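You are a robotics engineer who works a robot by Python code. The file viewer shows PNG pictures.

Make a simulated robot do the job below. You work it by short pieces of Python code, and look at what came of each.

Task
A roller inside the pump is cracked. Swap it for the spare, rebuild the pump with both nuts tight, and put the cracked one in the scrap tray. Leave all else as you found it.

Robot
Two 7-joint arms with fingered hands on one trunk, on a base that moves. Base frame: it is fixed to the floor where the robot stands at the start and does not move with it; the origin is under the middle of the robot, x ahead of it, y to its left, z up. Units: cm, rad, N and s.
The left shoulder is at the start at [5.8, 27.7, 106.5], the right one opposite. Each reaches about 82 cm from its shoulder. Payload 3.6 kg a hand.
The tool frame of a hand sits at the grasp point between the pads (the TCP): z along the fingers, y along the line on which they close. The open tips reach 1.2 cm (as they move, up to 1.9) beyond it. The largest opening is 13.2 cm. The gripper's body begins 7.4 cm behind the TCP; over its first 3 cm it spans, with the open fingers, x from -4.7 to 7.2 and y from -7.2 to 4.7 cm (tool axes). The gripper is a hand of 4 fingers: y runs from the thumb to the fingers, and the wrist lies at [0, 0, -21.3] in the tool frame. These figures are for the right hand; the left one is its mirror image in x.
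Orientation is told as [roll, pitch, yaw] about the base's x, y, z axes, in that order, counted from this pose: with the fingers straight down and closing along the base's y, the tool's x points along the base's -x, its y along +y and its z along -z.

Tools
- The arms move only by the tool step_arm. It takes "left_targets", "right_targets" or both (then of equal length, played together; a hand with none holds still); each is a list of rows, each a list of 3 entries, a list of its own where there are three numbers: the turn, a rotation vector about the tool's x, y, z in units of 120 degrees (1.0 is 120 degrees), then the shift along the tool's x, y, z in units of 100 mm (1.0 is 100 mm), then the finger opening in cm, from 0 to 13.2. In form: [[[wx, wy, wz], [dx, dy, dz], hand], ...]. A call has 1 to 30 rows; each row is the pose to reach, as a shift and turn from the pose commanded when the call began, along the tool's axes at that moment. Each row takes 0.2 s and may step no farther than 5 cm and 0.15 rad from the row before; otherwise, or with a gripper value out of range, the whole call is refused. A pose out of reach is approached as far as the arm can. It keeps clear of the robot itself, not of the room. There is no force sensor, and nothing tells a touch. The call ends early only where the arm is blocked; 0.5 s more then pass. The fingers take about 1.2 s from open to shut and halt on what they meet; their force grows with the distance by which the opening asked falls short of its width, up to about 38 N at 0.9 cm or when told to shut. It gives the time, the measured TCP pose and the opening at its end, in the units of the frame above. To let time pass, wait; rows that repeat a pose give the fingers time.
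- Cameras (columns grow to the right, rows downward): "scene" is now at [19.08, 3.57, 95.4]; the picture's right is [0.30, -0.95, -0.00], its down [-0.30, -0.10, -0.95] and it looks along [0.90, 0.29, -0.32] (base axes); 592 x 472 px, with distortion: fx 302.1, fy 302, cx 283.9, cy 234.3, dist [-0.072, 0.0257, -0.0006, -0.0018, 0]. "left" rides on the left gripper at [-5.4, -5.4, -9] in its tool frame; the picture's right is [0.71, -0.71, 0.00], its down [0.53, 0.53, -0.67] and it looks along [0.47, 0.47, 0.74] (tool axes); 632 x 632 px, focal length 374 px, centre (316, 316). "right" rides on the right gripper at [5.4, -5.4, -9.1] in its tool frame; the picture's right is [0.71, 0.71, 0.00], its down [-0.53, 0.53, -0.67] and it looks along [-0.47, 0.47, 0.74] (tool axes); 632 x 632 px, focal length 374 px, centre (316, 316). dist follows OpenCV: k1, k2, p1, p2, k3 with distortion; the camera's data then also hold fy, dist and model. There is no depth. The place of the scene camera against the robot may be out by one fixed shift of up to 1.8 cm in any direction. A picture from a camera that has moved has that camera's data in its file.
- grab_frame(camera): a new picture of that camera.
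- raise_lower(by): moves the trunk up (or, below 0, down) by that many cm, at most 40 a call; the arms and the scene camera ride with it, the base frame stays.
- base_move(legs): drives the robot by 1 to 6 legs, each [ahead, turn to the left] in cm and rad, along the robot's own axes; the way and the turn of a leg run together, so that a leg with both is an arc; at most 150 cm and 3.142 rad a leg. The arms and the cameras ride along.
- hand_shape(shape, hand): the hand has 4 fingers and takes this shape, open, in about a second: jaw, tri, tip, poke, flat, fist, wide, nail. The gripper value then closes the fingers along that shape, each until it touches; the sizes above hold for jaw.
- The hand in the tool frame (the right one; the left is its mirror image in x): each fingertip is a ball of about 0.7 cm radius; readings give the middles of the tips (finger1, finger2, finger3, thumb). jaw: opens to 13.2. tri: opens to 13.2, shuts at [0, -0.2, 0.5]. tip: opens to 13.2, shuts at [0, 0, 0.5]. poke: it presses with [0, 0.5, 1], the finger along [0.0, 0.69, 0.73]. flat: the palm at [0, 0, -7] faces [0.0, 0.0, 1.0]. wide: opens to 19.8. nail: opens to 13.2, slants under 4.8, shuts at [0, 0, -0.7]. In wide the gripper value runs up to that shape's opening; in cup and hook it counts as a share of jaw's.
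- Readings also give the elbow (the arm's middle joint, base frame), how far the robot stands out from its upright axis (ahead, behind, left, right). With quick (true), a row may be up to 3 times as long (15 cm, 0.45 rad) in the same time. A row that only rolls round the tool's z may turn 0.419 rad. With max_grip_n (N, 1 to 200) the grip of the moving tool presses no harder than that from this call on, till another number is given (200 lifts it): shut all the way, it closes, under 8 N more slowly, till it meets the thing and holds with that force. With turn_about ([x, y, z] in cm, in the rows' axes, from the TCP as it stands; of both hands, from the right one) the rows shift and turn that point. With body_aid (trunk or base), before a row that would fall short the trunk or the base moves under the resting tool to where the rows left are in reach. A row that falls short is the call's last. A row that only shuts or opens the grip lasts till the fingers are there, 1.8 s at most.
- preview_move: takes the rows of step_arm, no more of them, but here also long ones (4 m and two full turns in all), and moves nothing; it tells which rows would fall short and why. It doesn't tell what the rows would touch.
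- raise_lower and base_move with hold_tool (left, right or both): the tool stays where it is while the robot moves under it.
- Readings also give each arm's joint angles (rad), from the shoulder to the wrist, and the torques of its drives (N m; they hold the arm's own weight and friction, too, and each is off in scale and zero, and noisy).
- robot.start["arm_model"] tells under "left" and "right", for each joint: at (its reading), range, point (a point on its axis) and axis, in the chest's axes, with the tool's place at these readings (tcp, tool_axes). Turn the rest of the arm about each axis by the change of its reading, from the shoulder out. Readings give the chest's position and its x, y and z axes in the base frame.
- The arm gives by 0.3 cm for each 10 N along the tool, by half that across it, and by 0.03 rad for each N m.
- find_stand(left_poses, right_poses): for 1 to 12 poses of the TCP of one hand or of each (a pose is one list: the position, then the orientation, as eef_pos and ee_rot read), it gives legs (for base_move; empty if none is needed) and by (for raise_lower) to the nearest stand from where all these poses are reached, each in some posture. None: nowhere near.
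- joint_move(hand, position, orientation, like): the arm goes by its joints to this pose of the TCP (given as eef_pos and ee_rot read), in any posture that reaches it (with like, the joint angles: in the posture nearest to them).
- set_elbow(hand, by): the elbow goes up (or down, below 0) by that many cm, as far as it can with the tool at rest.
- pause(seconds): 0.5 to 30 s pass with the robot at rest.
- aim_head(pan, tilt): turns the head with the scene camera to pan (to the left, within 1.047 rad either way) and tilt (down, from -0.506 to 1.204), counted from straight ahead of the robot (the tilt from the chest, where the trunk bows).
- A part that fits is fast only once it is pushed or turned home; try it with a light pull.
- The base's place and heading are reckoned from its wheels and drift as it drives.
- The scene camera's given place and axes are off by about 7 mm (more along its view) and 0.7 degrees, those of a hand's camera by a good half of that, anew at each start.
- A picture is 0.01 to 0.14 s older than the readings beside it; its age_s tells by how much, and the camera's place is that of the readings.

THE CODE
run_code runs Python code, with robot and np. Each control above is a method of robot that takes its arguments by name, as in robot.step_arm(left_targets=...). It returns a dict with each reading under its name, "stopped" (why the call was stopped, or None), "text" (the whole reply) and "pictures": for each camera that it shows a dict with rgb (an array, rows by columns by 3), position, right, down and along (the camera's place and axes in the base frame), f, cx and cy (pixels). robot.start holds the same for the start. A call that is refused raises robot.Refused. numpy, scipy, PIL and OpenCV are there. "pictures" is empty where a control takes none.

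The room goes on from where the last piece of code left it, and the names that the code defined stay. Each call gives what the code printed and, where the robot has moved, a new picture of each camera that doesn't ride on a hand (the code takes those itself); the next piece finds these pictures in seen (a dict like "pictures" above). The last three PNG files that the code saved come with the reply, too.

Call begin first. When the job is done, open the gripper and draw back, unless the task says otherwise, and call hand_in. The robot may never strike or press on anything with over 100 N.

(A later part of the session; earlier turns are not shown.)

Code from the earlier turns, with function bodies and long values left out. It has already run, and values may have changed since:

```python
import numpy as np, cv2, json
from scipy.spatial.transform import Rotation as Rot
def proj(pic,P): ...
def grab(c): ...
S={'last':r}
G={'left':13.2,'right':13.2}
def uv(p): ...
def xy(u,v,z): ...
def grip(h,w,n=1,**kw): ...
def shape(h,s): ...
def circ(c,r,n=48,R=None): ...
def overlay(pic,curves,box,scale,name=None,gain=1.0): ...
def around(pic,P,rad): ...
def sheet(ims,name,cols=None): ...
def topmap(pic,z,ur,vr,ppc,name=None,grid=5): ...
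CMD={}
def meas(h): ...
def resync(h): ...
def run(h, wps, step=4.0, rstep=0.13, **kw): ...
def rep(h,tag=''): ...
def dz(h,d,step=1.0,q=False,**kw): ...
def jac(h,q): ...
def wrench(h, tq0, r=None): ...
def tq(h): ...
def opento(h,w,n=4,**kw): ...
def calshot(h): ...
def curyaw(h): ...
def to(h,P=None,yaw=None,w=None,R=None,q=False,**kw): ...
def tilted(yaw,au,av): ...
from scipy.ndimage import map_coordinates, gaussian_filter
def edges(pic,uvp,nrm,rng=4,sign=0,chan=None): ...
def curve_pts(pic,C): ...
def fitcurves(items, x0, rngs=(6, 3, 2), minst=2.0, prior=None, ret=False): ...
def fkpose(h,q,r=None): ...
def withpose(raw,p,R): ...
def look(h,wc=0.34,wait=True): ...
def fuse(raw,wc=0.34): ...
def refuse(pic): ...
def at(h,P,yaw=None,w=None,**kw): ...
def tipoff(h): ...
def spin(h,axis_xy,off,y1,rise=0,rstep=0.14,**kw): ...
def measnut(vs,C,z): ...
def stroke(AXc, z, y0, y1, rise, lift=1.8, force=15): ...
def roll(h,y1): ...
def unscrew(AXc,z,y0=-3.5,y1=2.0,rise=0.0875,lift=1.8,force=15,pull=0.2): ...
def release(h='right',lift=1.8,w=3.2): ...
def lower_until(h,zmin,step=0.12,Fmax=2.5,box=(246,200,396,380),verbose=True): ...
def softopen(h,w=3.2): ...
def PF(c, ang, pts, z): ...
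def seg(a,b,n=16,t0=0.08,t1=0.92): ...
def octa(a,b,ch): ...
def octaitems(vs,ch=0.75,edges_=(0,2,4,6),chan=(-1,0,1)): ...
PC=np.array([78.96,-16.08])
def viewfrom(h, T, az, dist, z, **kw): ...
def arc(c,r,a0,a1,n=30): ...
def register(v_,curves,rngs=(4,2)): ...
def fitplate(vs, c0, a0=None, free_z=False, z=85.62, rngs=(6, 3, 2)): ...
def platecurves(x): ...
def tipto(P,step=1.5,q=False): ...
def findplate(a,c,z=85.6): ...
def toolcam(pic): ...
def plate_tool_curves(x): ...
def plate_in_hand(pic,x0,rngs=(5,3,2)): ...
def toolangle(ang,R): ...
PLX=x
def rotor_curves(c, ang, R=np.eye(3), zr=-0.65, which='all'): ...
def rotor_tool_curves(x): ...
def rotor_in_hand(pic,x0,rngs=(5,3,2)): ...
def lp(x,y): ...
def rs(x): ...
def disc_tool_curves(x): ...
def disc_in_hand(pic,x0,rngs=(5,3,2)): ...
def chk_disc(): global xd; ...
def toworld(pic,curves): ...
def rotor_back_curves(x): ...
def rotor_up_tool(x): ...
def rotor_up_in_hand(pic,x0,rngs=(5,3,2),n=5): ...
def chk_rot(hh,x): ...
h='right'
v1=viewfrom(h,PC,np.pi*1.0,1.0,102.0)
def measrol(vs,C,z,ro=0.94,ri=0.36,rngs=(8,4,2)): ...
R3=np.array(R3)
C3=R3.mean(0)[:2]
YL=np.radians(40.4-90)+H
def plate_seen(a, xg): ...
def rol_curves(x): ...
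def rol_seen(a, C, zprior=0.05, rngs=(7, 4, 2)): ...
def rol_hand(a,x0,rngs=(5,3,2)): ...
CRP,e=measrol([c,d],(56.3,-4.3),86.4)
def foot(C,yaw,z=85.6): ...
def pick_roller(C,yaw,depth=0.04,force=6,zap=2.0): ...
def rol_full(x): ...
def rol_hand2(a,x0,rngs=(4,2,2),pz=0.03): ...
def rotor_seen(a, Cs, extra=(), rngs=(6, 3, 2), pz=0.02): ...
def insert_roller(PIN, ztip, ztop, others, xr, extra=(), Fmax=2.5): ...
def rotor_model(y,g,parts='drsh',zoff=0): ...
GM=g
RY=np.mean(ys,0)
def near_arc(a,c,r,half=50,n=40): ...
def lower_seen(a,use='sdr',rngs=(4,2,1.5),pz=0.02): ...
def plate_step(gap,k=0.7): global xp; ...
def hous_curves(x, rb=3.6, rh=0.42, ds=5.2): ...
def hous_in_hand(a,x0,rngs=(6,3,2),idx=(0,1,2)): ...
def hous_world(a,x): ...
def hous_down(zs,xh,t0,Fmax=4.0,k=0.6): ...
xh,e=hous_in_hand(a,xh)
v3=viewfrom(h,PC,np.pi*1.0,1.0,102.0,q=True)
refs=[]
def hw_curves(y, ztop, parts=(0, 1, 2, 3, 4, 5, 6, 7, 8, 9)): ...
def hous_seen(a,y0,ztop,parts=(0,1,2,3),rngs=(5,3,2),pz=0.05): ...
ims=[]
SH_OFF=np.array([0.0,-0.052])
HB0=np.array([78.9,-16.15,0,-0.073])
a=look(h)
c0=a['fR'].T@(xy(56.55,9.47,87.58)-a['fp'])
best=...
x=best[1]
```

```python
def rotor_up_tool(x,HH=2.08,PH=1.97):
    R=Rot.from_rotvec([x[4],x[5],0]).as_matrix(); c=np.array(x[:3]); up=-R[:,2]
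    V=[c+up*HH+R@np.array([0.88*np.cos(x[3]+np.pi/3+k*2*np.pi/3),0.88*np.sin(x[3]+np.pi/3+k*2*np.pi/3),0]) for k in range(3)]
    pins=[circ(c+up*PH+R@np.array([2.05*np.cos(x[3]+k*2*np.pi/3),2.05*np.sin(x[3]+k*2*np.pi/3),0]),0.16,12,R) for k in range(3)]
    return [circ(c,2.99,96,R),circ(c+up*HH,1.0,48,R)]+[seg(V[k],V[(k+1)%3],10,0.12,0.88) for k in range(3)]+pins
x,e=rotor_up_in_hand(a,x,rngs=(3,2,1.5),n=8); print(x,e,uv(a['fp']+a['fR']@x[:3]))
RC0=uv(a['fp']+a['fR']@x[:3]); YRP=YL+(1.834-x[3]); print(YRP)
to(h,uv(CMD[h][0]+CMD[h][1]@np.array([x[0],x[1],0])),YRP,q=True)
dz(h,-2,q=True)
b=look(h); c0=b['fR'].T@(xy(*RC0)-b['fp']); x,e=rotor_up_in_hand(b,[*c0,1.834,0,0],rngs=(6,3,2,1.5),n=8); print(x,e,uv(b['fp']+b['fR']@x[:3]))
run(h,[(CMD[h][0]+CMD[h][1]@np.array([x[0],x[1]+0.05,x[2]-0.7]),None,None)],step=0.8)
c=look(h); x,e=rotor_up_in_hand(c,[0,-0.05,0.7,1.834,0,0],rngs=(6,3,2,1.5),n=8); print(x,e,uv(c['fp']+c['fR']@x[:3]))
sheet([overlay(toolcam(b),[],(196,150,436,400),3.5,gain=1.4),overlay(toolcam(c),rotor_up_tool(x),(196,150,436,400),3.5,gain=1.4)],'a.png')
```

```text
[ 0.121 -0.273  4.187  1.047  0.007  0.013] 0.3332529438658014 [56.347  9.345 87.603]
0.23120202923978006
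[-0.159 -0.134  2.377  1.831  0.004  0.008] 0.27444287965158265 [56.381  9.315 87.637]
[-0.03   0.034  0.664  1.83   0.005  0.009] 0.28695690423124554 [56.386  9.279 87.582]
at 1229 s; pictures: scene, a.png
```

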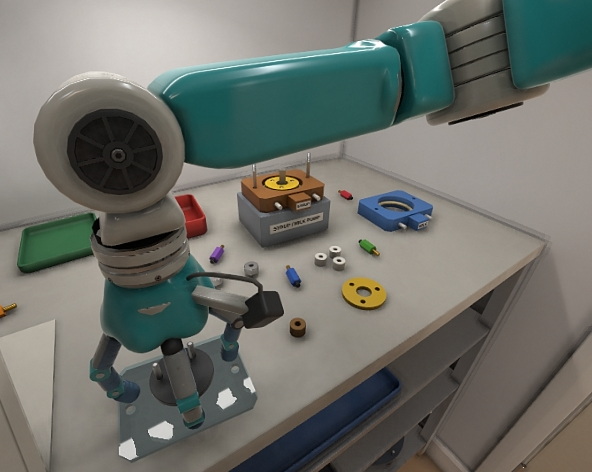

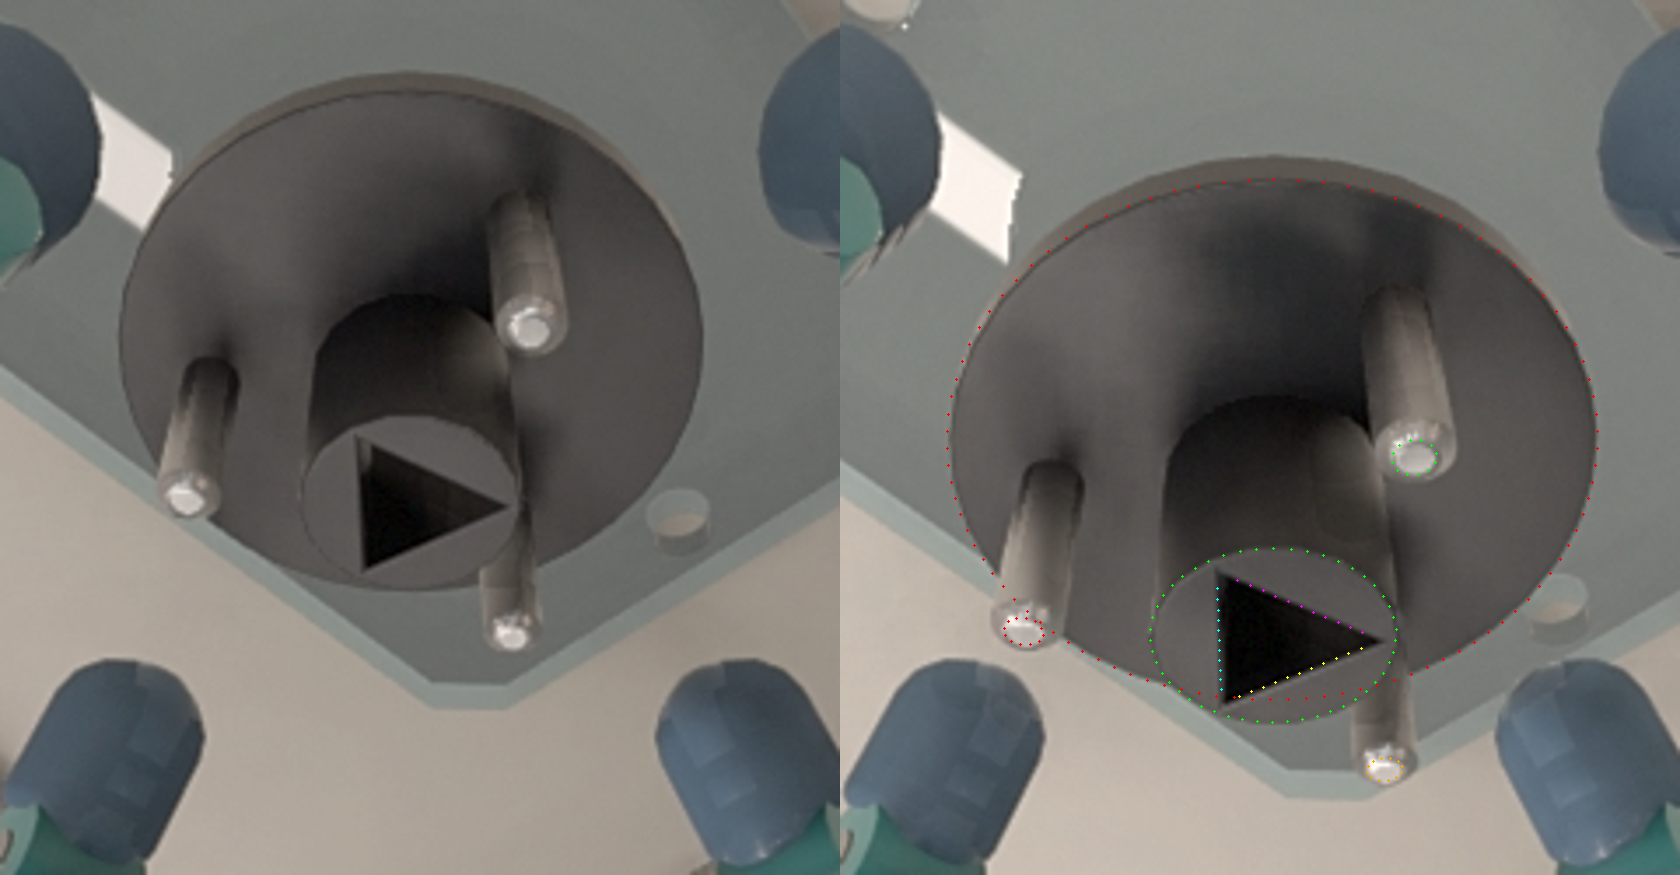

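```python
run(h,[(CMD[h][0]+CMD[h][1]@np.array([x[0]*0.7,(x[1]+0.05)*0.7,x[2]-0.08]),None,None)],step=0.4)
a=look(h); x,e=rotor_up_in_hand(a,[0,-0.05,0.08,1.83,0,0],n=8); print(x,e); t0=tq(h)
run(h,[(None,None,w) for w in (7.0,6.6,6.2,5.8,5.4,5.0,4.0,0,0)],max_grip_n=7)
b=look(h); x,e=rotor_up_in_hand(b,x,n=8); print(x,e,S['last']['right_width'],S['last']['right_fingertips'],np.round(wrench(h,t0),1))
ims=[overlay(toolcam(b),rotor_up_tool(x),(166,150,466,450),2.6,gain=1.3)]
for d in (0.3,0.6,1.2):
    dz(h,d,q=True); b=look(h,wc=0,wait=False); x,e=rotor_up_in_hand(b,x,n=8); F=wrench(h,t0)
    print(round(CMD[h][0][2],2),x,round(e,2),np.round(F,1),S['last']['right_width'])
    if x[2]>0.35: break
ims.append(overlay(toolcam(b),rotor_up_tool(x),(166,150,466,450),2.6,gain=1.3)); sheet(ims,'a.png'); xu=x
```

```text
[0.014 0.053 0.037 1.829 0.007 0.008] 0.4024894530384976
[-0.013 -0.087  0.035  1.832  0.01   0.006] 0.455222751127382 5.83 [[3.37, 0.02, 0.42], [0.02, 3.23, 0.5], [-3.41, 0.05, 0.44], [-0.02, -3.5, 0.55]] [ 0.2  0.1 -0.2]
87.98 [-0.014 -0.087  0.036  1.831  0.009  0.006] 0.41 [ 0.1  0.7 -0.7] 5.83
88.58 [-0.017 -0.08   0.042  1.83   0.009  0.008] 0.4 [-0.3 -0.  -1. ] 5.83
89.78 [-0.016 -0.083  0.041  1.825  0.008  0.008] 0.42 [-0.2  0.2 -0.6] 5.79
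at 1235 s; pictures: scene, a.png
```

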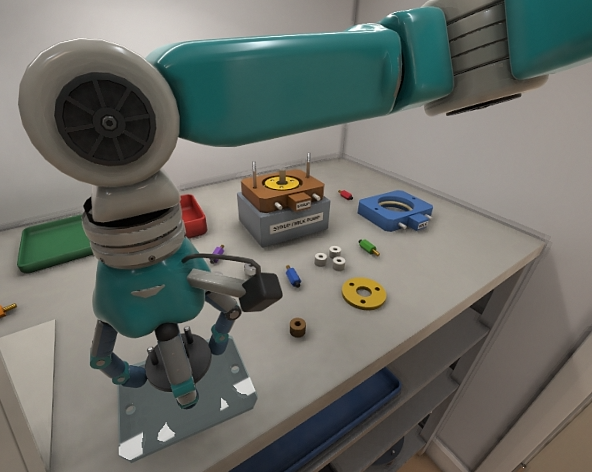

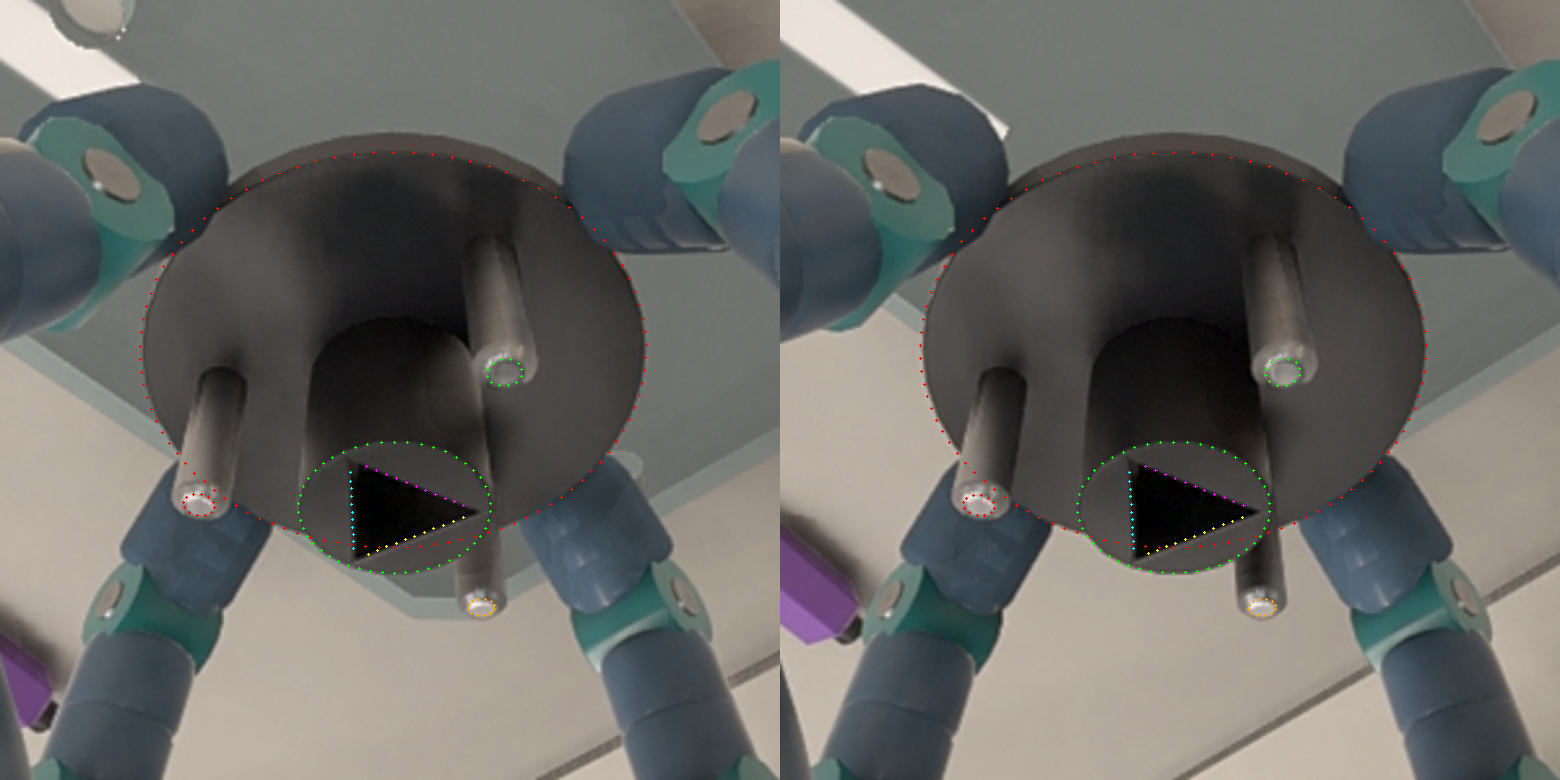

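```python
dz(h,11,step=2.5,q=True)
at(h,[68,-4,100.8],(YL+YRP)/2,step=2.5,q=True)
b=look(h,wc=0,wait=False); xu,e=rotor_up_in_hand(b,xu,n=8); print(xu,e,S['last']['right_width'])
assert xu[2]<0.3
at(h,[HB0[0],HB0[1]-0.05,100.8],YL,step=2.5,q=True)
at(h,[HB0[0],HB0[1]-0.05,98.3],YL,step=1.3,q=True)
def rotor_fit2(a,x0,rd=None):
    t=toolcam(a)
    def cur(x):
        c=rotor_up_tool(x[:6],x[7],x[7]-0.11); R=Rot.from_rotvec([x[4],x[5],0]).as_matrix(); c[0]=circ(x[:3],x[6],96,R); return c
    x0=np.r_[x0,2.97,2.08][:8]
    x,e,k=fitcurves([(t,lambda x,i=i:cur(x)[i],0,None) for i in range(8)],x0,rngs=(4,2,1.5),minst=1.0,prior=[1,1,1,1,.03,.03,0.1,0.1]); return x,e,cur(x)
a=look(h); x8,e,cur=rotor_fit2(a,xu); print(x8,e,S['last']['right_fingertips'])
y,e=hous_seen(a,HB0,93.85); print(y,e)
sheet([overlay(toolcam(a),cur,(116,50,516,480),2.2,gain=1.3),overlay(a,hw_curves(y,93.85),(116,50,516,480),2.2,gain=1.3)],'a.png')
```

```text
[-0.04  -0.054  0.061  1.834  0.008  0.003] 0.396364395779389 5.79
[ 0.023 -0.109 -0.016  1.806  0.009  0.004  2.953  2.082] 0.20908886875444477 [[3.37, 0.02, 0.42], [0.02, 3.23, 0.5], [-3.41, 0.05, 0.44], [-0.02, -3.5, 0.55]]
[ 78.915 -16.12   -0.074  -0.071] 0.24746301278479144
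at 1241 s; pictures: scene, a.png
```

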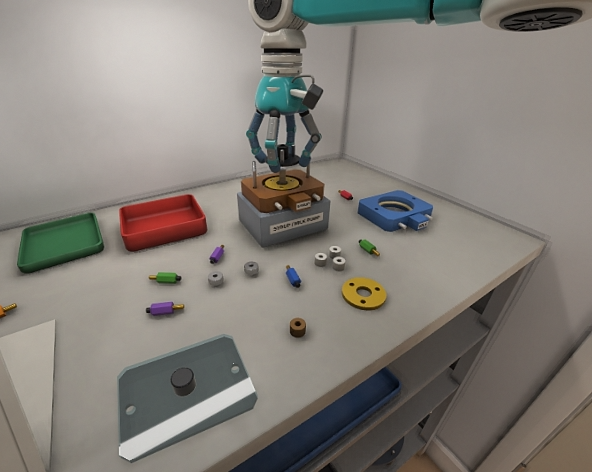

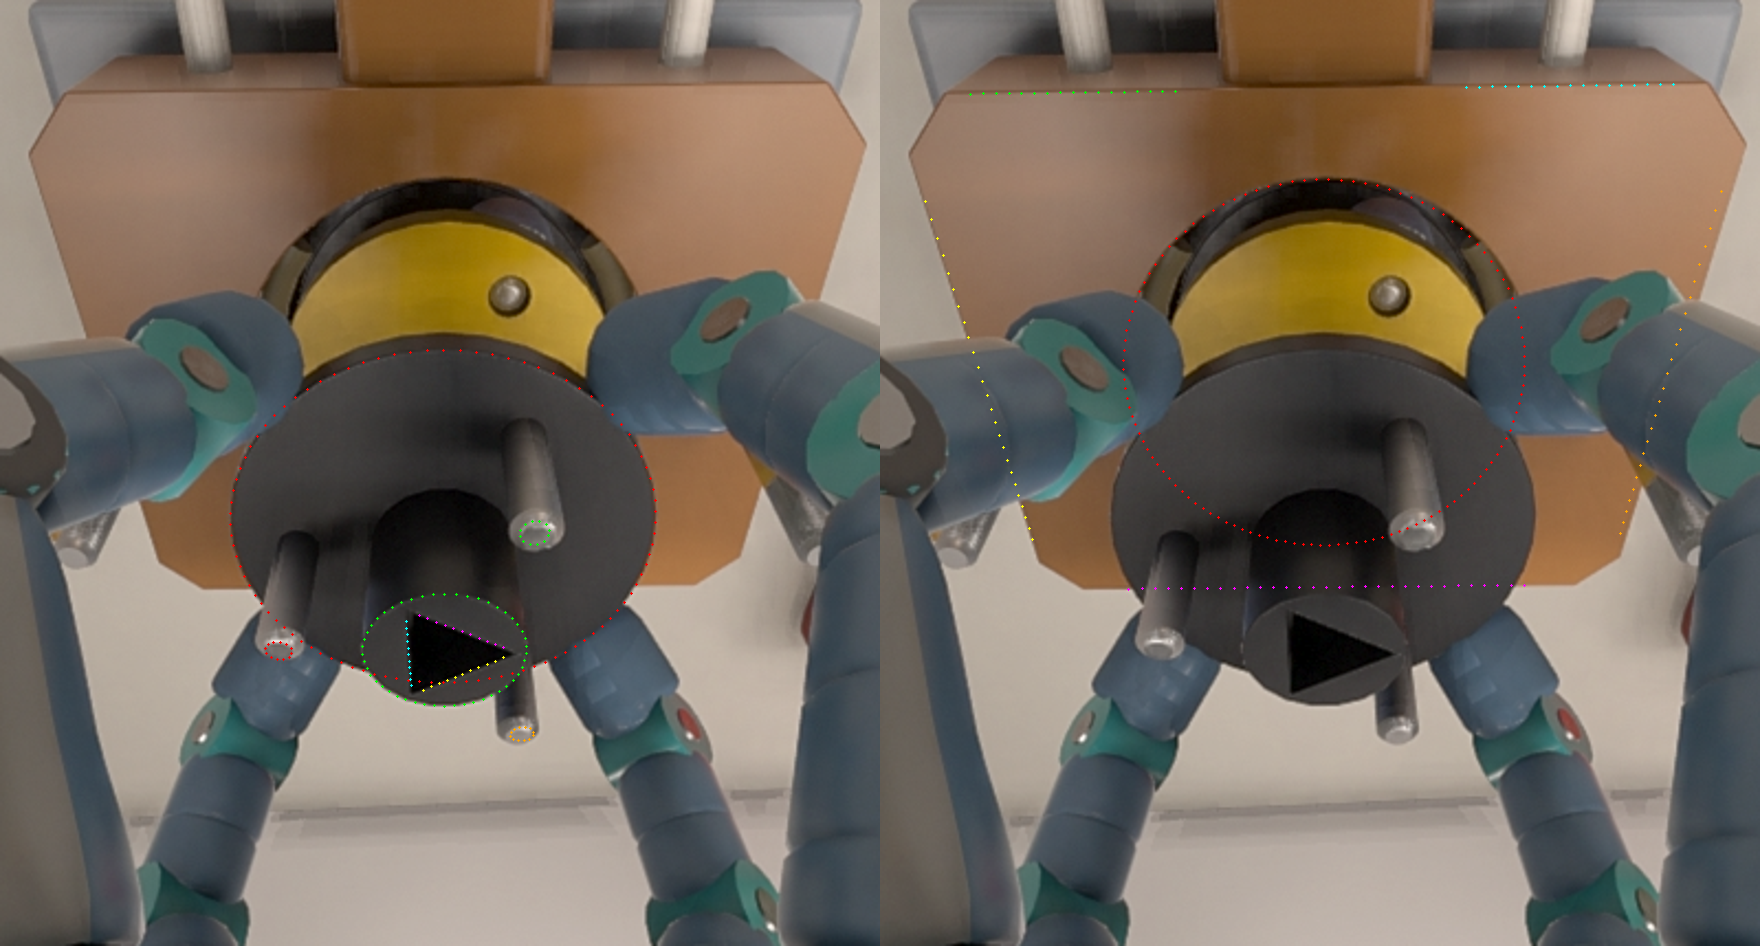

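```python
def hv_curves(a,y,ztop=93.85):
    z=ztop+y[2]; P=lambda a_,b:PF(y[:2],y[3],[(a_,b)],z)[0]
    return [near_arc(a,P(0,0),3.6,48),seg(P(-4.8,-5.3),P(-4.8,-1.8),16),seg(P(-4.8,1.8),P(-4.8,5.3),16),seg(P(-4.0,-6.18),P(-1.2,-6.18),14),seg(P(-4.0,6.18),P(-1.2,6.18),14),seg(P(4.8,-5.3),P(4.8,-4.3),6),seg(P(4.8,4.3),P(4.8,5.3),6)]
def hv_seen(a,ztop=93.85,y0=None):
    y,e,k=fitcurves([(a,lambda y,i=i:hv_curves(a,y,ztop)[i],0,None) for i in range(7)],HB0 if y0 is None else y0,rngs=(5,3,2),minst=2,prior=[1,1,0.03,1]); return y,e
offs=[]
for v_ in refs[2:]:
    y,e=hv_seen(v_); y1,_=hous_seen(v_,HB0,93.85); offs.append(y1[:2]+SH_OFF-y[:2]); print(y,e,offs[-1])
SO=np.mean(offs,0); ims=[]; t0=tq(h)
def rot_step(gap,k=0.7,wait=True):
    global xu
    a=look(h,wait=wait); xu,e=rotor_up_in_hand(a,xu,n=5); y,e2=hv_seen(a)
    # take the rotor's depth error out along the camera's ray
    st=a['fR'].T@(xy(y[0]+SO[0],y[1]+SO[1],96.22+y[2])-a['fp']); R=Rot.from_rotvec([xu[4],xu[5],0]).as_matrix(); bot=xu[:3]+R[:,2]*0.5+np.array([0.015,-0.015,-0.02])
    d=st-bot; da=(toolangle(0.444,a['fR'])-xu[3]+np.pi/3)%(2*np.pi/3)-np.pi/3
    print('above shaft',round(d[2],2),'off',np.round(d[:2],3),'dang',round(da,3),'rotor',xu,'F',np.round(wrench(h,t0),1),'w',S['last']['right_width'],round(e,2),round(e2,2))
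    ims.append(overlay(a,[],(196,150,436,420),2.4,gain=1.4))
    if gap is not None:
        R=Rot.from_rotvec([0,0,-da*k if abs(da)>0.01 else 0]).as_matrix()@CMD[h][1]
        run(h,[(CMD[h][0]+CMD[h][1]@np.array([d[0]*k,d[1]*k,d[2]-gap]),R,None)],step=0.6)
    return d
xu=np.array([-0.015,-0.08,0.03,1.83,0.008,0.005])
for gap in (0.8,0.4,0.2,None): d=rot_step(gap)
sheet(ims[-3:],'a.png')
```

```text
[ 78.875 -16.185   0.066  -0.079] 0.3126812451468965 [ 0.004 -0.033]
[ 78.89  -16.074   0.048  -0.067] 0.2716704375430108 [ 0.   -0.05]
above shaft 1.55 off [0.073 0.099] dang 0.006 rotor [-0.025 -0.056  0.056  1.824  0.009  0.009] F [-0.  -0.   0.2] w 5.79 0.31 0.17
above shaft 0.72 off [-0.025 -0.091] dang 0.005 rotor [-0.025 -0.059  0.055  1.826  0.01   0.008] F [-0.2 -0.2  0.1] w 5.79 0.33 0.29
above shaft 0.31 off [ 0.026 -0.105] dang 0.008 rotor [-0.025 -0.059  0.056  1.822  0.01   0.008] F [ 0.  -0.3  0.1] w 5.79 0.34 0.2
above shaft 0.22 off [0.014 0.047] dang 0.007 rotor [-0.023 -0.06   0.053  1.823  0.01   0.008] F [-0.2 -0.2 -0. ] w 5.79 0.33 0.29
at 1245 s; pictures: scene, a.png
```

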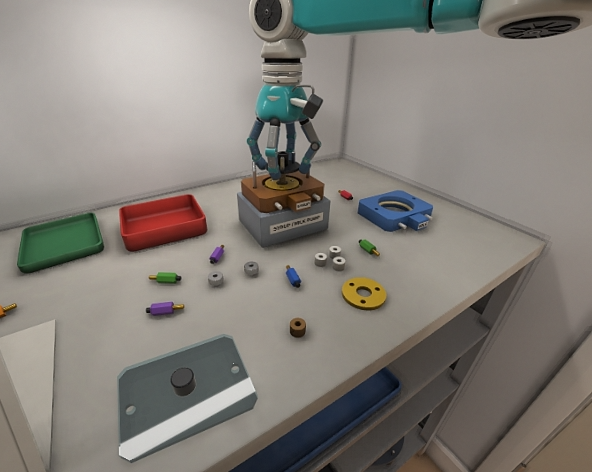

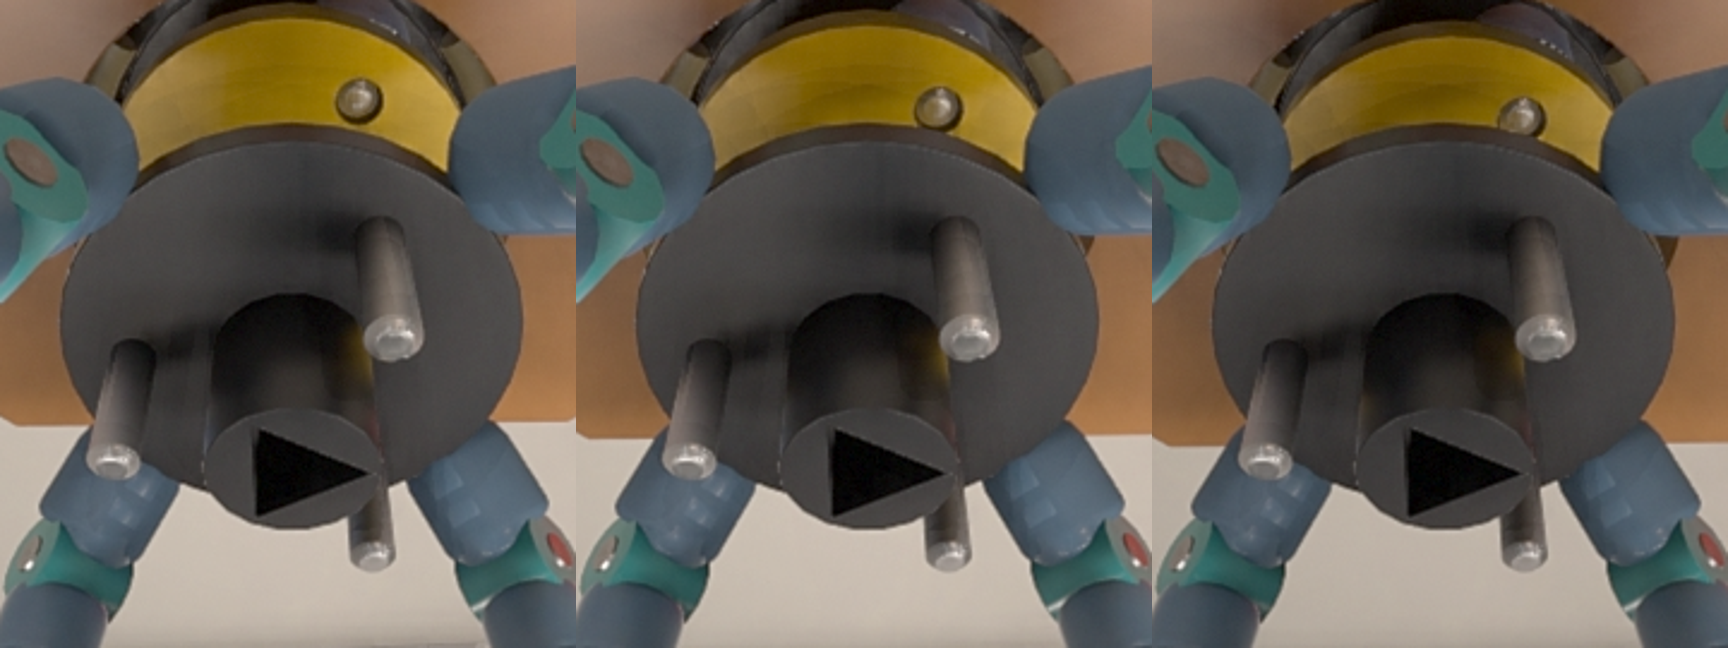

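```python
z0p=xu[2]
for gap in (0.1,-0.05,-0.2,-0.4,-0.7,-1.1,None):
    d=rot_step(gap,k=0.35)
    if xu[2]<z0p-0.1 or abs(xu[4])>0.05 or abs(xu[5])>0.05: print('riding up'); break
sheet(ims[-3:],'a.png')
```

```text
above shaft 0.34 off [-0.045  0.056] dang 0.006 rotor [-0.022 -0.06   0.052  1.823  0.01   0.009] F [-0.2 -0.3  0.2] w 5.79 0.3 0.24
above shaft -0.04 off [-0.019 -0.015] dang 0.007 rotor [-0.021 -0.06   0.051  1.822  0.01   0.009] F [ 0.1 -0.6 -0.3] w 5.79 0.31 0.23
above shaft -0.03 off [-0.021 -0.022] dang 0.007 rotor [-0.022 -0.061  0.05   1.822  0.008  0.008] F [-0.1 -0.1  0.3] w 5.79 0.34 0.27
above shaft -0.19 off [0.072 0.05 ] dang 0.022 rotor [-0.021 -0.091  0.038  1.807  0.005  0.009] F [ 0.  -0.3 -0.1] w 5.83 0.38 0.28
above shaft -0.4 off [-0.063  0.02 ] dang 0.024 rotor [-0.017 -0.083  0.03   1.804  0.009  0.015] F [ 0.3 -0.1  0.3] w 5.82 0.38 0.28
above shaft -0.73 off [0.051 0.063] dang 0.017 rotor [-0.013 -0.084  0.028  1.802  0.008  0.013] F [ 0.  -0.1  0.5] w 5.81 0.41 0.32
above shaft -1.13 off [-0.032 -0.024] dang 0.01 rotor [-0.011 -0.087  0.021  1.802  0.007  0.012] F [0.2 0.1 0.4] w 5.82 0.38 0.33
at 1252 s; pictures: scene, a.png
```

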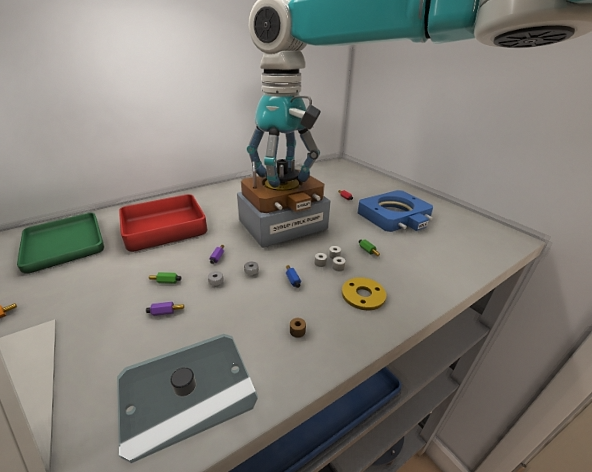

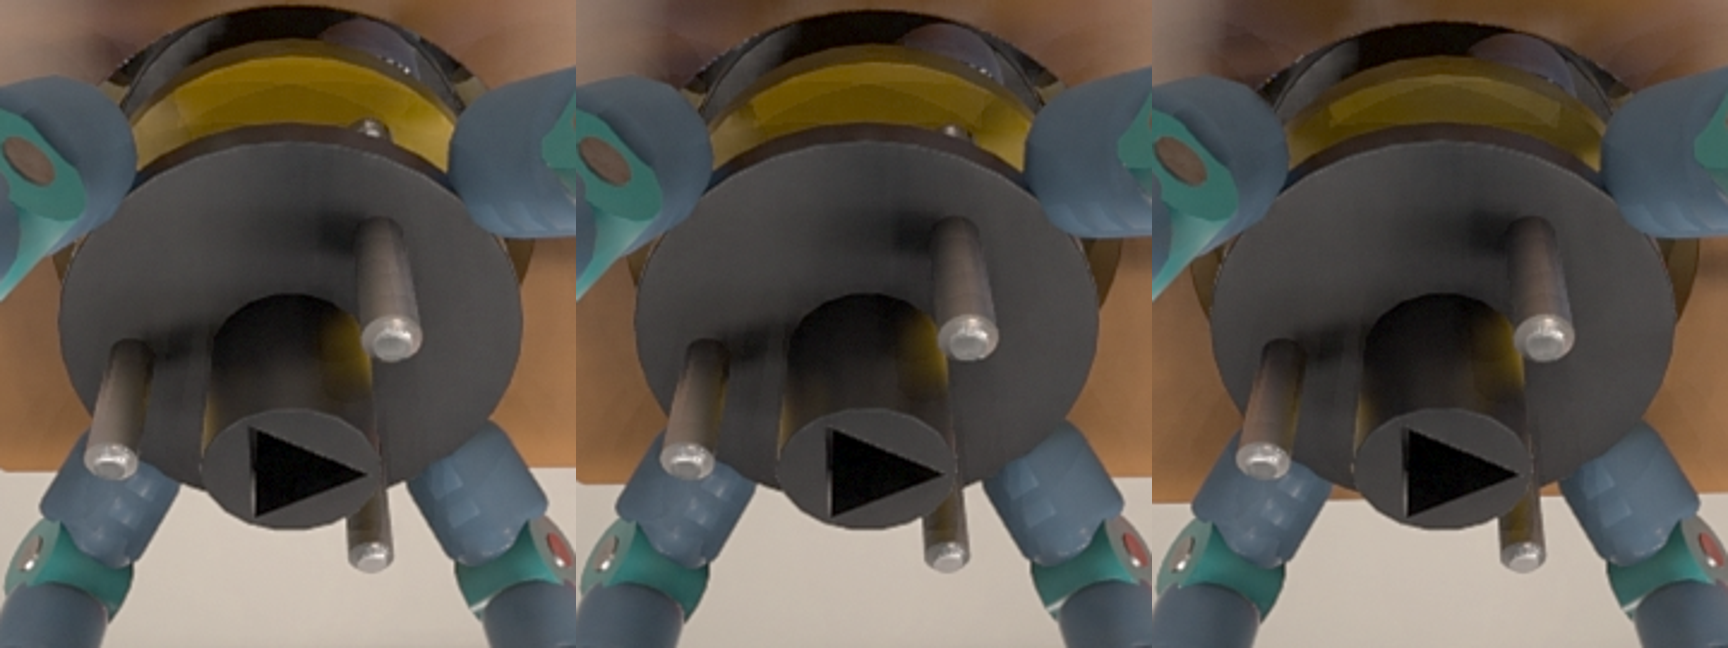

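```python
d=rot_step(-1.55,k=0.3); d=rot_step(None); print(uv(CMD[h][0]))
run(h,[(None,None,w) for w in (5.3,5.6,5.9,6.2,6.5,6.9,7.3,7.6,7.6)])
a=look(h); x,e=rotor_up_in_hand(a,xu+np.array([0,0,0.75,0,0,0]),rngs=(8,4,2),n=5); print(x,e,uv(a['fp']+a['fR']@x[:3]))
dz(h,3,step=1,q=True); b=look(h); x,e=rotor_up_in_hand(b,x+np.array([0,0,3,0,0,0]),rngs=(6,4,2),n=5); print(x,e,uv(b['fp']+b['fR']@x[:3]))
sN=grab('scene')
sheet([overlay(a,[],(196,150,436,420),2.4,gain=1.4),overlay(b,[],(196,110,436,380),2.4,gain=1.4),overlay(sN,[],around(sN,xy(*PC,94),36),9)],'a.png')
```

```text
above shaft -1.17 off [-0.028 -0.028] dang 0.004 rotor [-0.002 -0.082  0.069  1.807 -0.003  0.008] F [-0.1 -0.1  0.3] w 5.67 0.37 0.34
above shaft -1.52 off [-0.026  0.017] dang -0.014 rotor [-0.004 -0.079  0.062  1.826 -0.     0.006] F [-0.1 -0.3  0.8] w 5.76 0.37 0.4
[ 78.92  -16.079  95.371]
[-0.026 -0.058  0.912  1.826 -0.005 -0.018] 0.34371862945509424 [ 78.934 -16.15   94.446]
[ 0.055 -0.086  3.927  1.821 -0.026 -0.037] 0.402367004255605 [ 78.934 -16.191  94.457]
at 1258 s; pictures: scene, a.png
```

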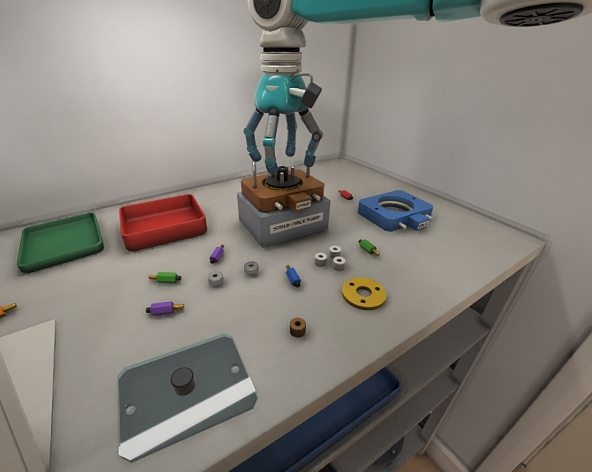

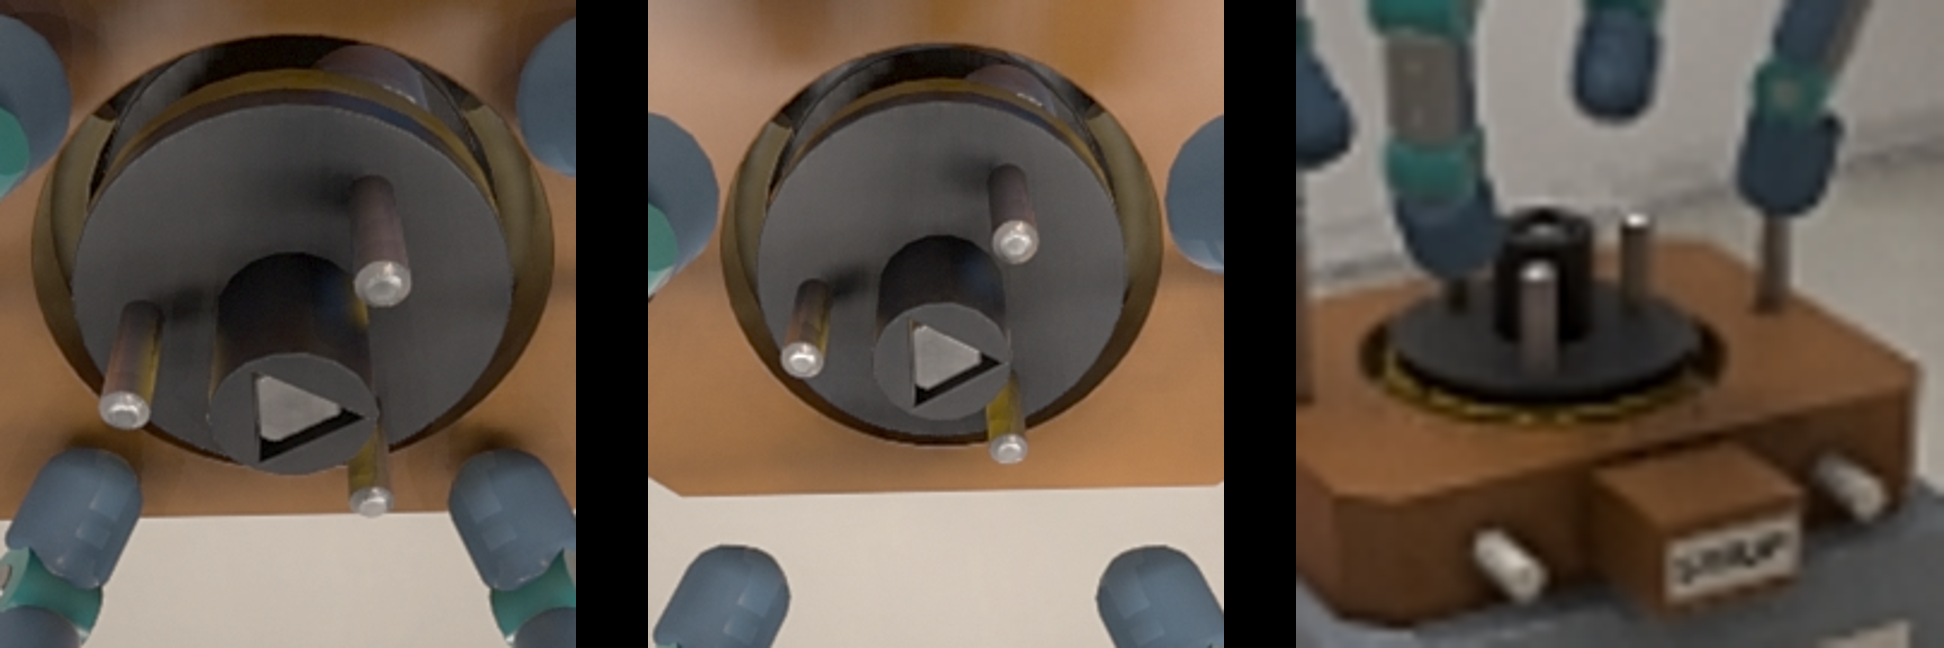

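```python
dz(h,3.5,step=2,q=True); opento(h,9.0)
ur=[]
for az,d,z in ((np.pi*0.81,1.5,101.5),(np.radians(-94),1.5,101.5),(np.radians(25),1.5,101.5)):
    ur.append(viewfrom(h,PC,az,d,z,q=True))
def upper_curves(y):
    # y: u,v,z of hub top,angle
    c=xy(y[0],y[1],y[2]); V=[c+xy(0.88*np.cos(y[3]+np.pi/3+k*2*np.pi/3),0.88*np.sin(y[3]+np.pi/3+k*2*np.pi/3),0) for k in range(3)]
    return [circ(c,1.0,48)]+[seg(V[k],V[(k+1)%3],10,0.12,0.88) for k in range(3)]
def pin_curves(y,dz_=-0.11,r=0.16): return [circ(xy(y[0]+2.05*np.cos(y[3]+k*2*np.pi/3),y[1]+2.05*np.sin(y[3]+k*2*np.pi/3),y[2]+dz_),r,12) for k in range(3)]
urr=[]
for v_ in ur:
    y,e=hous_seen(v_,HB0,93.85); q=dict(v_); q['position']=np.array(v_['position'])-xy(y[0]-HB0[0],y[1]-HB0[1],y[2]); urr.append(q); print(y,e)
UY,e,k=fitcurves([(v_,lambda y,i=i:upper_curves(y)[i],0,None) for v_ in urr for i in range(1)]+[(v_,lambda y,i=i:pin_curves(y)[i],0,None) for v_ in urr for i in range(3)],[78.91,-16.2,96.38,0.444],rngs=(3,2,1.5),minst=1.0); print(UY,e)
sheet([overlay(v_,upper_curves(UY)[:1]+pin_curves(UY)+[circ(xy(UY[0],UY[1],UY[2]-2.08),2.96,96)],around(v_,xy(*PC,95),105),3.0,gain=1.4) for v_ in urr],'a.png')
```

```text
width 8.97 tips [[5.17, 0.01, 0.56], [0.01, 5.13, 0.54], [-5.2, 0.05, 0.57], [0.05, -5.23, 0.44]]
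[ 78.894 -16.067  -0.033  -0.077] 0.19664346878711558
[ 78.896 -16.159   0.003  -0.074] 0.16308185701898065
[ 78.907 -16.102  -0.037  -0.07 ] 0.3222467347260024
[ 78.863 -16.161  96.434   0.452] 0.3367829662669223
at 1274 s; pictures: scene, a.png
```

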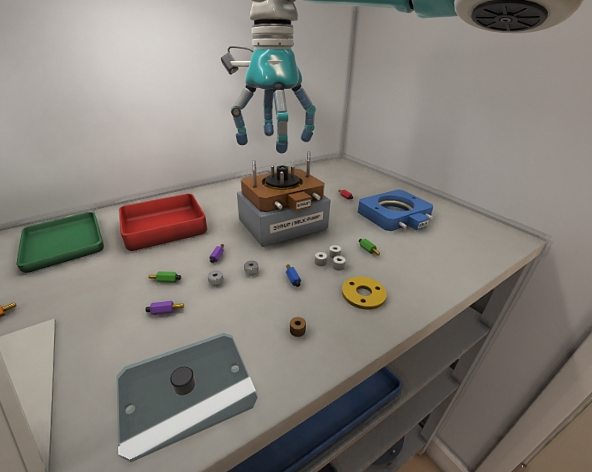

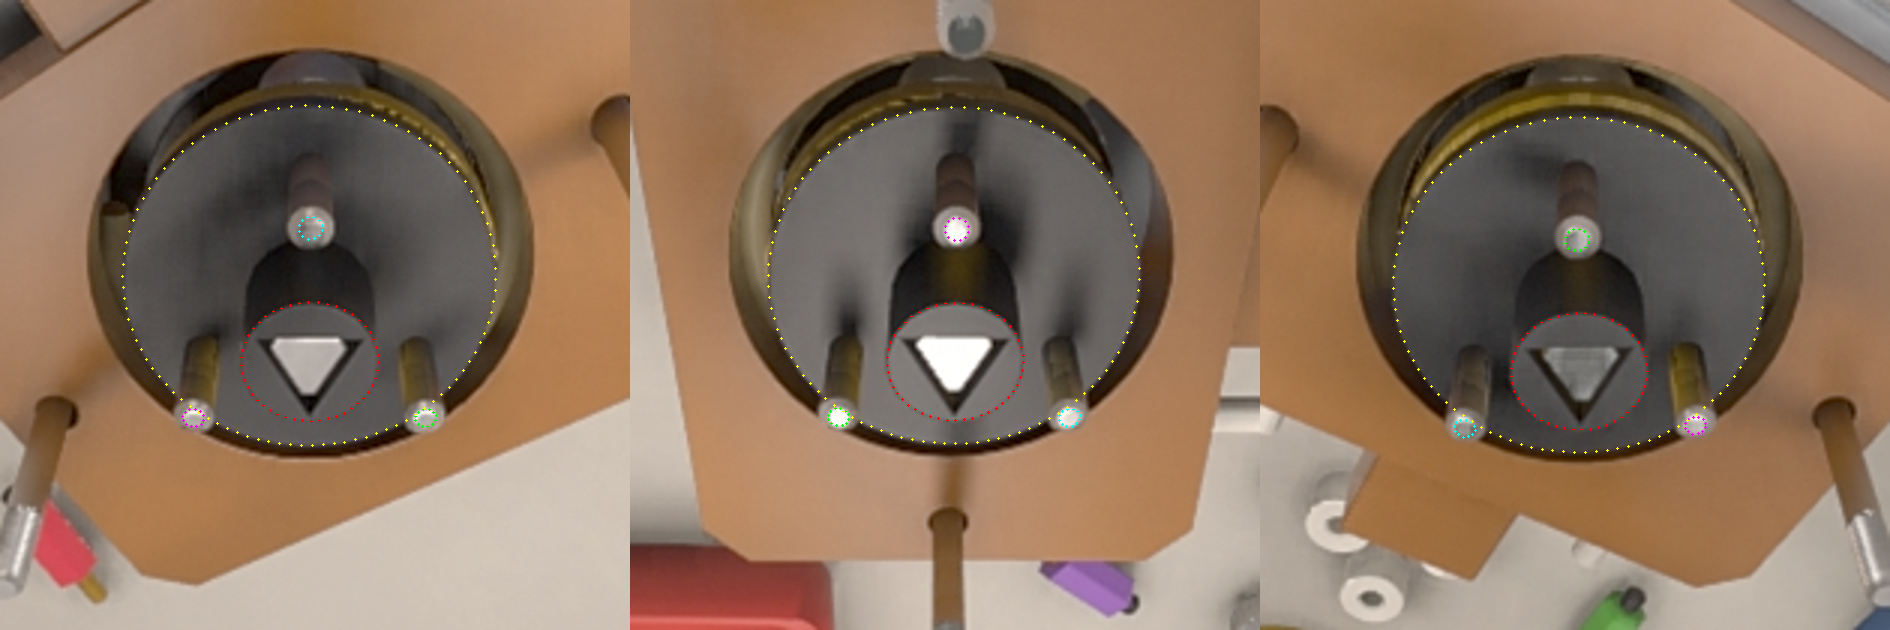

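```python
at(h,[70,-16.4,102],None,q=True); roll(h,-0.47)
rv2=[viewfrom(h,C3,np.radians(-180),1.0,93.0,q=True)]
rv2.append(viewfrom(h,C3,np.radians(-90),1.0,93.0,q=True))
R3n=[]
for r in R3:
    x,e=measrol(rv2,r[:2],86.41,rngs=(10,5,2)); print(x,e); R3n.append(np.array([x[0],x[1],86.41]))
def dseg(P,a,b):
    a=np.array(a,float); b=np.array(b,float); t=np.clip(((P-a)@(b-a))/max((b-a)@(b-a),1e-9),0,1); return np.linalg.norm(P-a-t[:,None]*(b-a),axis=1)
def dbox(P,c,ang,ha,hb):
    Q=(P-np.array(c))@np.array([[np.cos(ang),-np.sin(ang)],[np.sin(ang),np.cos(ang)]]); d=np.abs(Q)-[ha,hb]
    return np.linalg.norm(np.clip(d,0,None),axis=1)+np.minimum(d.max(1),0)
OBS={'plate':lambda P:dseg(P,PLX[:2],PLX[:2])-3.0,'blueplug':lambda P:dseg(P,(62.7,-8.4),(67.1,-9.5))-0.8,'greenplug':lambda P:dseg(P,(61.8,-23.65),(66.45,-24.2))-0.8,
 'nut1':lambda P:dseg(P,(70,.75),(70,.75))-1.05,'nut2':lambda P:dseg(P,(69.5,-4.65),(69.5,-4.65))-1.05,'cracked':lambda P:dseg(P,CRP[:2],CRP[:2])-0.95,
 'pump':lambda P:dbox(P,(78.9,-16.15),-0.075,5.5,7.0),'blue':lambda P:dbox(P,(69.5,-37.5),-0.075,6.0,6.2)}
def clear(C,phi,others,obs=OBS):
    ey=np.array([np.cos(phi),np.sin(phi)]); ex=np.array([ey[1],-ey[0]]); C=np.array(C[:2])
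    P=np.array([C+ex*s*r for s in (-1,1) for r in np.linspace(6.8,9.6,8)]+[C+ey*s*r for s in (-1,1) for r in (1.5,2.3,2.6)])
    d={k:f(P).min()-0.85 for k,f in obs.items()}
    for i,o in enumerate(others): d['r%d'%i]=np.linalg.norm(P-o[:2],axis=1).min()-0.85-0.94
    k=min(d,key=d.get); return d[k],k
import itertools
for order in itertools.permutations(range(3)):
    res=[]
    for j,i in enumerate(order):
        oth=[R3n[k] for k in order[j+1:]]; ph=np.radians(np.arange(0,180,2)); cs=[clear(R3n[i],p,oth) for p in ph]; b=int(np.argmax([c[0] for c in cs])); res.append((i,int(np.degrees(ph[b])+.5),round(cs[b][0],2),cs[b][1]))
    print(res)
sN=grab('scene')
overlay(sN,[circ(xy(*PLX[:3]),3.0),seg(xy(62.7,-8.4,85.7),xy(67.1,-9.5,85.7),8,0,1),seg(xy(61.8,-23.65,85.7),xy(66.45,-24.2,85.7),8,0,1)]+[circ(xy(*r),0.94,16) for r in R3n],(230,190,450,340),5,'a.png')
overlay(rv2[1],[circ(xy(*PLX[:3]),3.0),seg(xy(62.7,-8.4,85.7),xy(67.1,-9.5,85.7),8,0,1),seg(xy(61.8,-23.65,85.7),xy(66.45,-24.2,85.7),8,0,1),PF((78.9,-16.15),-0.075,[(-5.5,b) for b in np.linspace(-7,7,20)],85.02)]+[circ(xy(*r),0.94,16) for r in R3n],(0,0,632,632),1.5,'b.png')
```

```text
[ 63.324 -16.64   86.408] 0.54
[ 66.397 -14.629  86.099] 0.72
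[ 66.74  -17.927  86.034] 0.68
[(0, 120, np.float64(0.54), 'r1'), (1, 140, np.float64(0.52), 'r0'), (2, 38, np.float64(1.05), 'pump')]
[(0, 120, np.float64(0.54), 'r0'), (2, 38, np.float64(1.03), 'r0'), (1, 138, np.float64(0.84), 'pump')]
[(1, 140, np.float64(0.52), 'r1'), (0, 40, np.float64(0.73), 'plate'), (2, 38, np.float64(1.05), 'pump')]
[(1, 140, np.float64(0.52), 'r0'), (2, 38, np.float64(1.05), 'pump'), (0, 126, np.float64(1.17), 'plate')]
[(2, 38, np.float64(1.03), 'r1'), (0, 126, np.float64(1.17), 'plate'), (1, 138, np.float64(0.84), 'pump')]
[(2, 38, np.float64(1.03), 'r0'), (1, 138, np.float64(0.84), 'pump'), (0, 126, np.float64(1.17), 'plate')]
at 1283 s; pictures: scene, a.png, b.png
```

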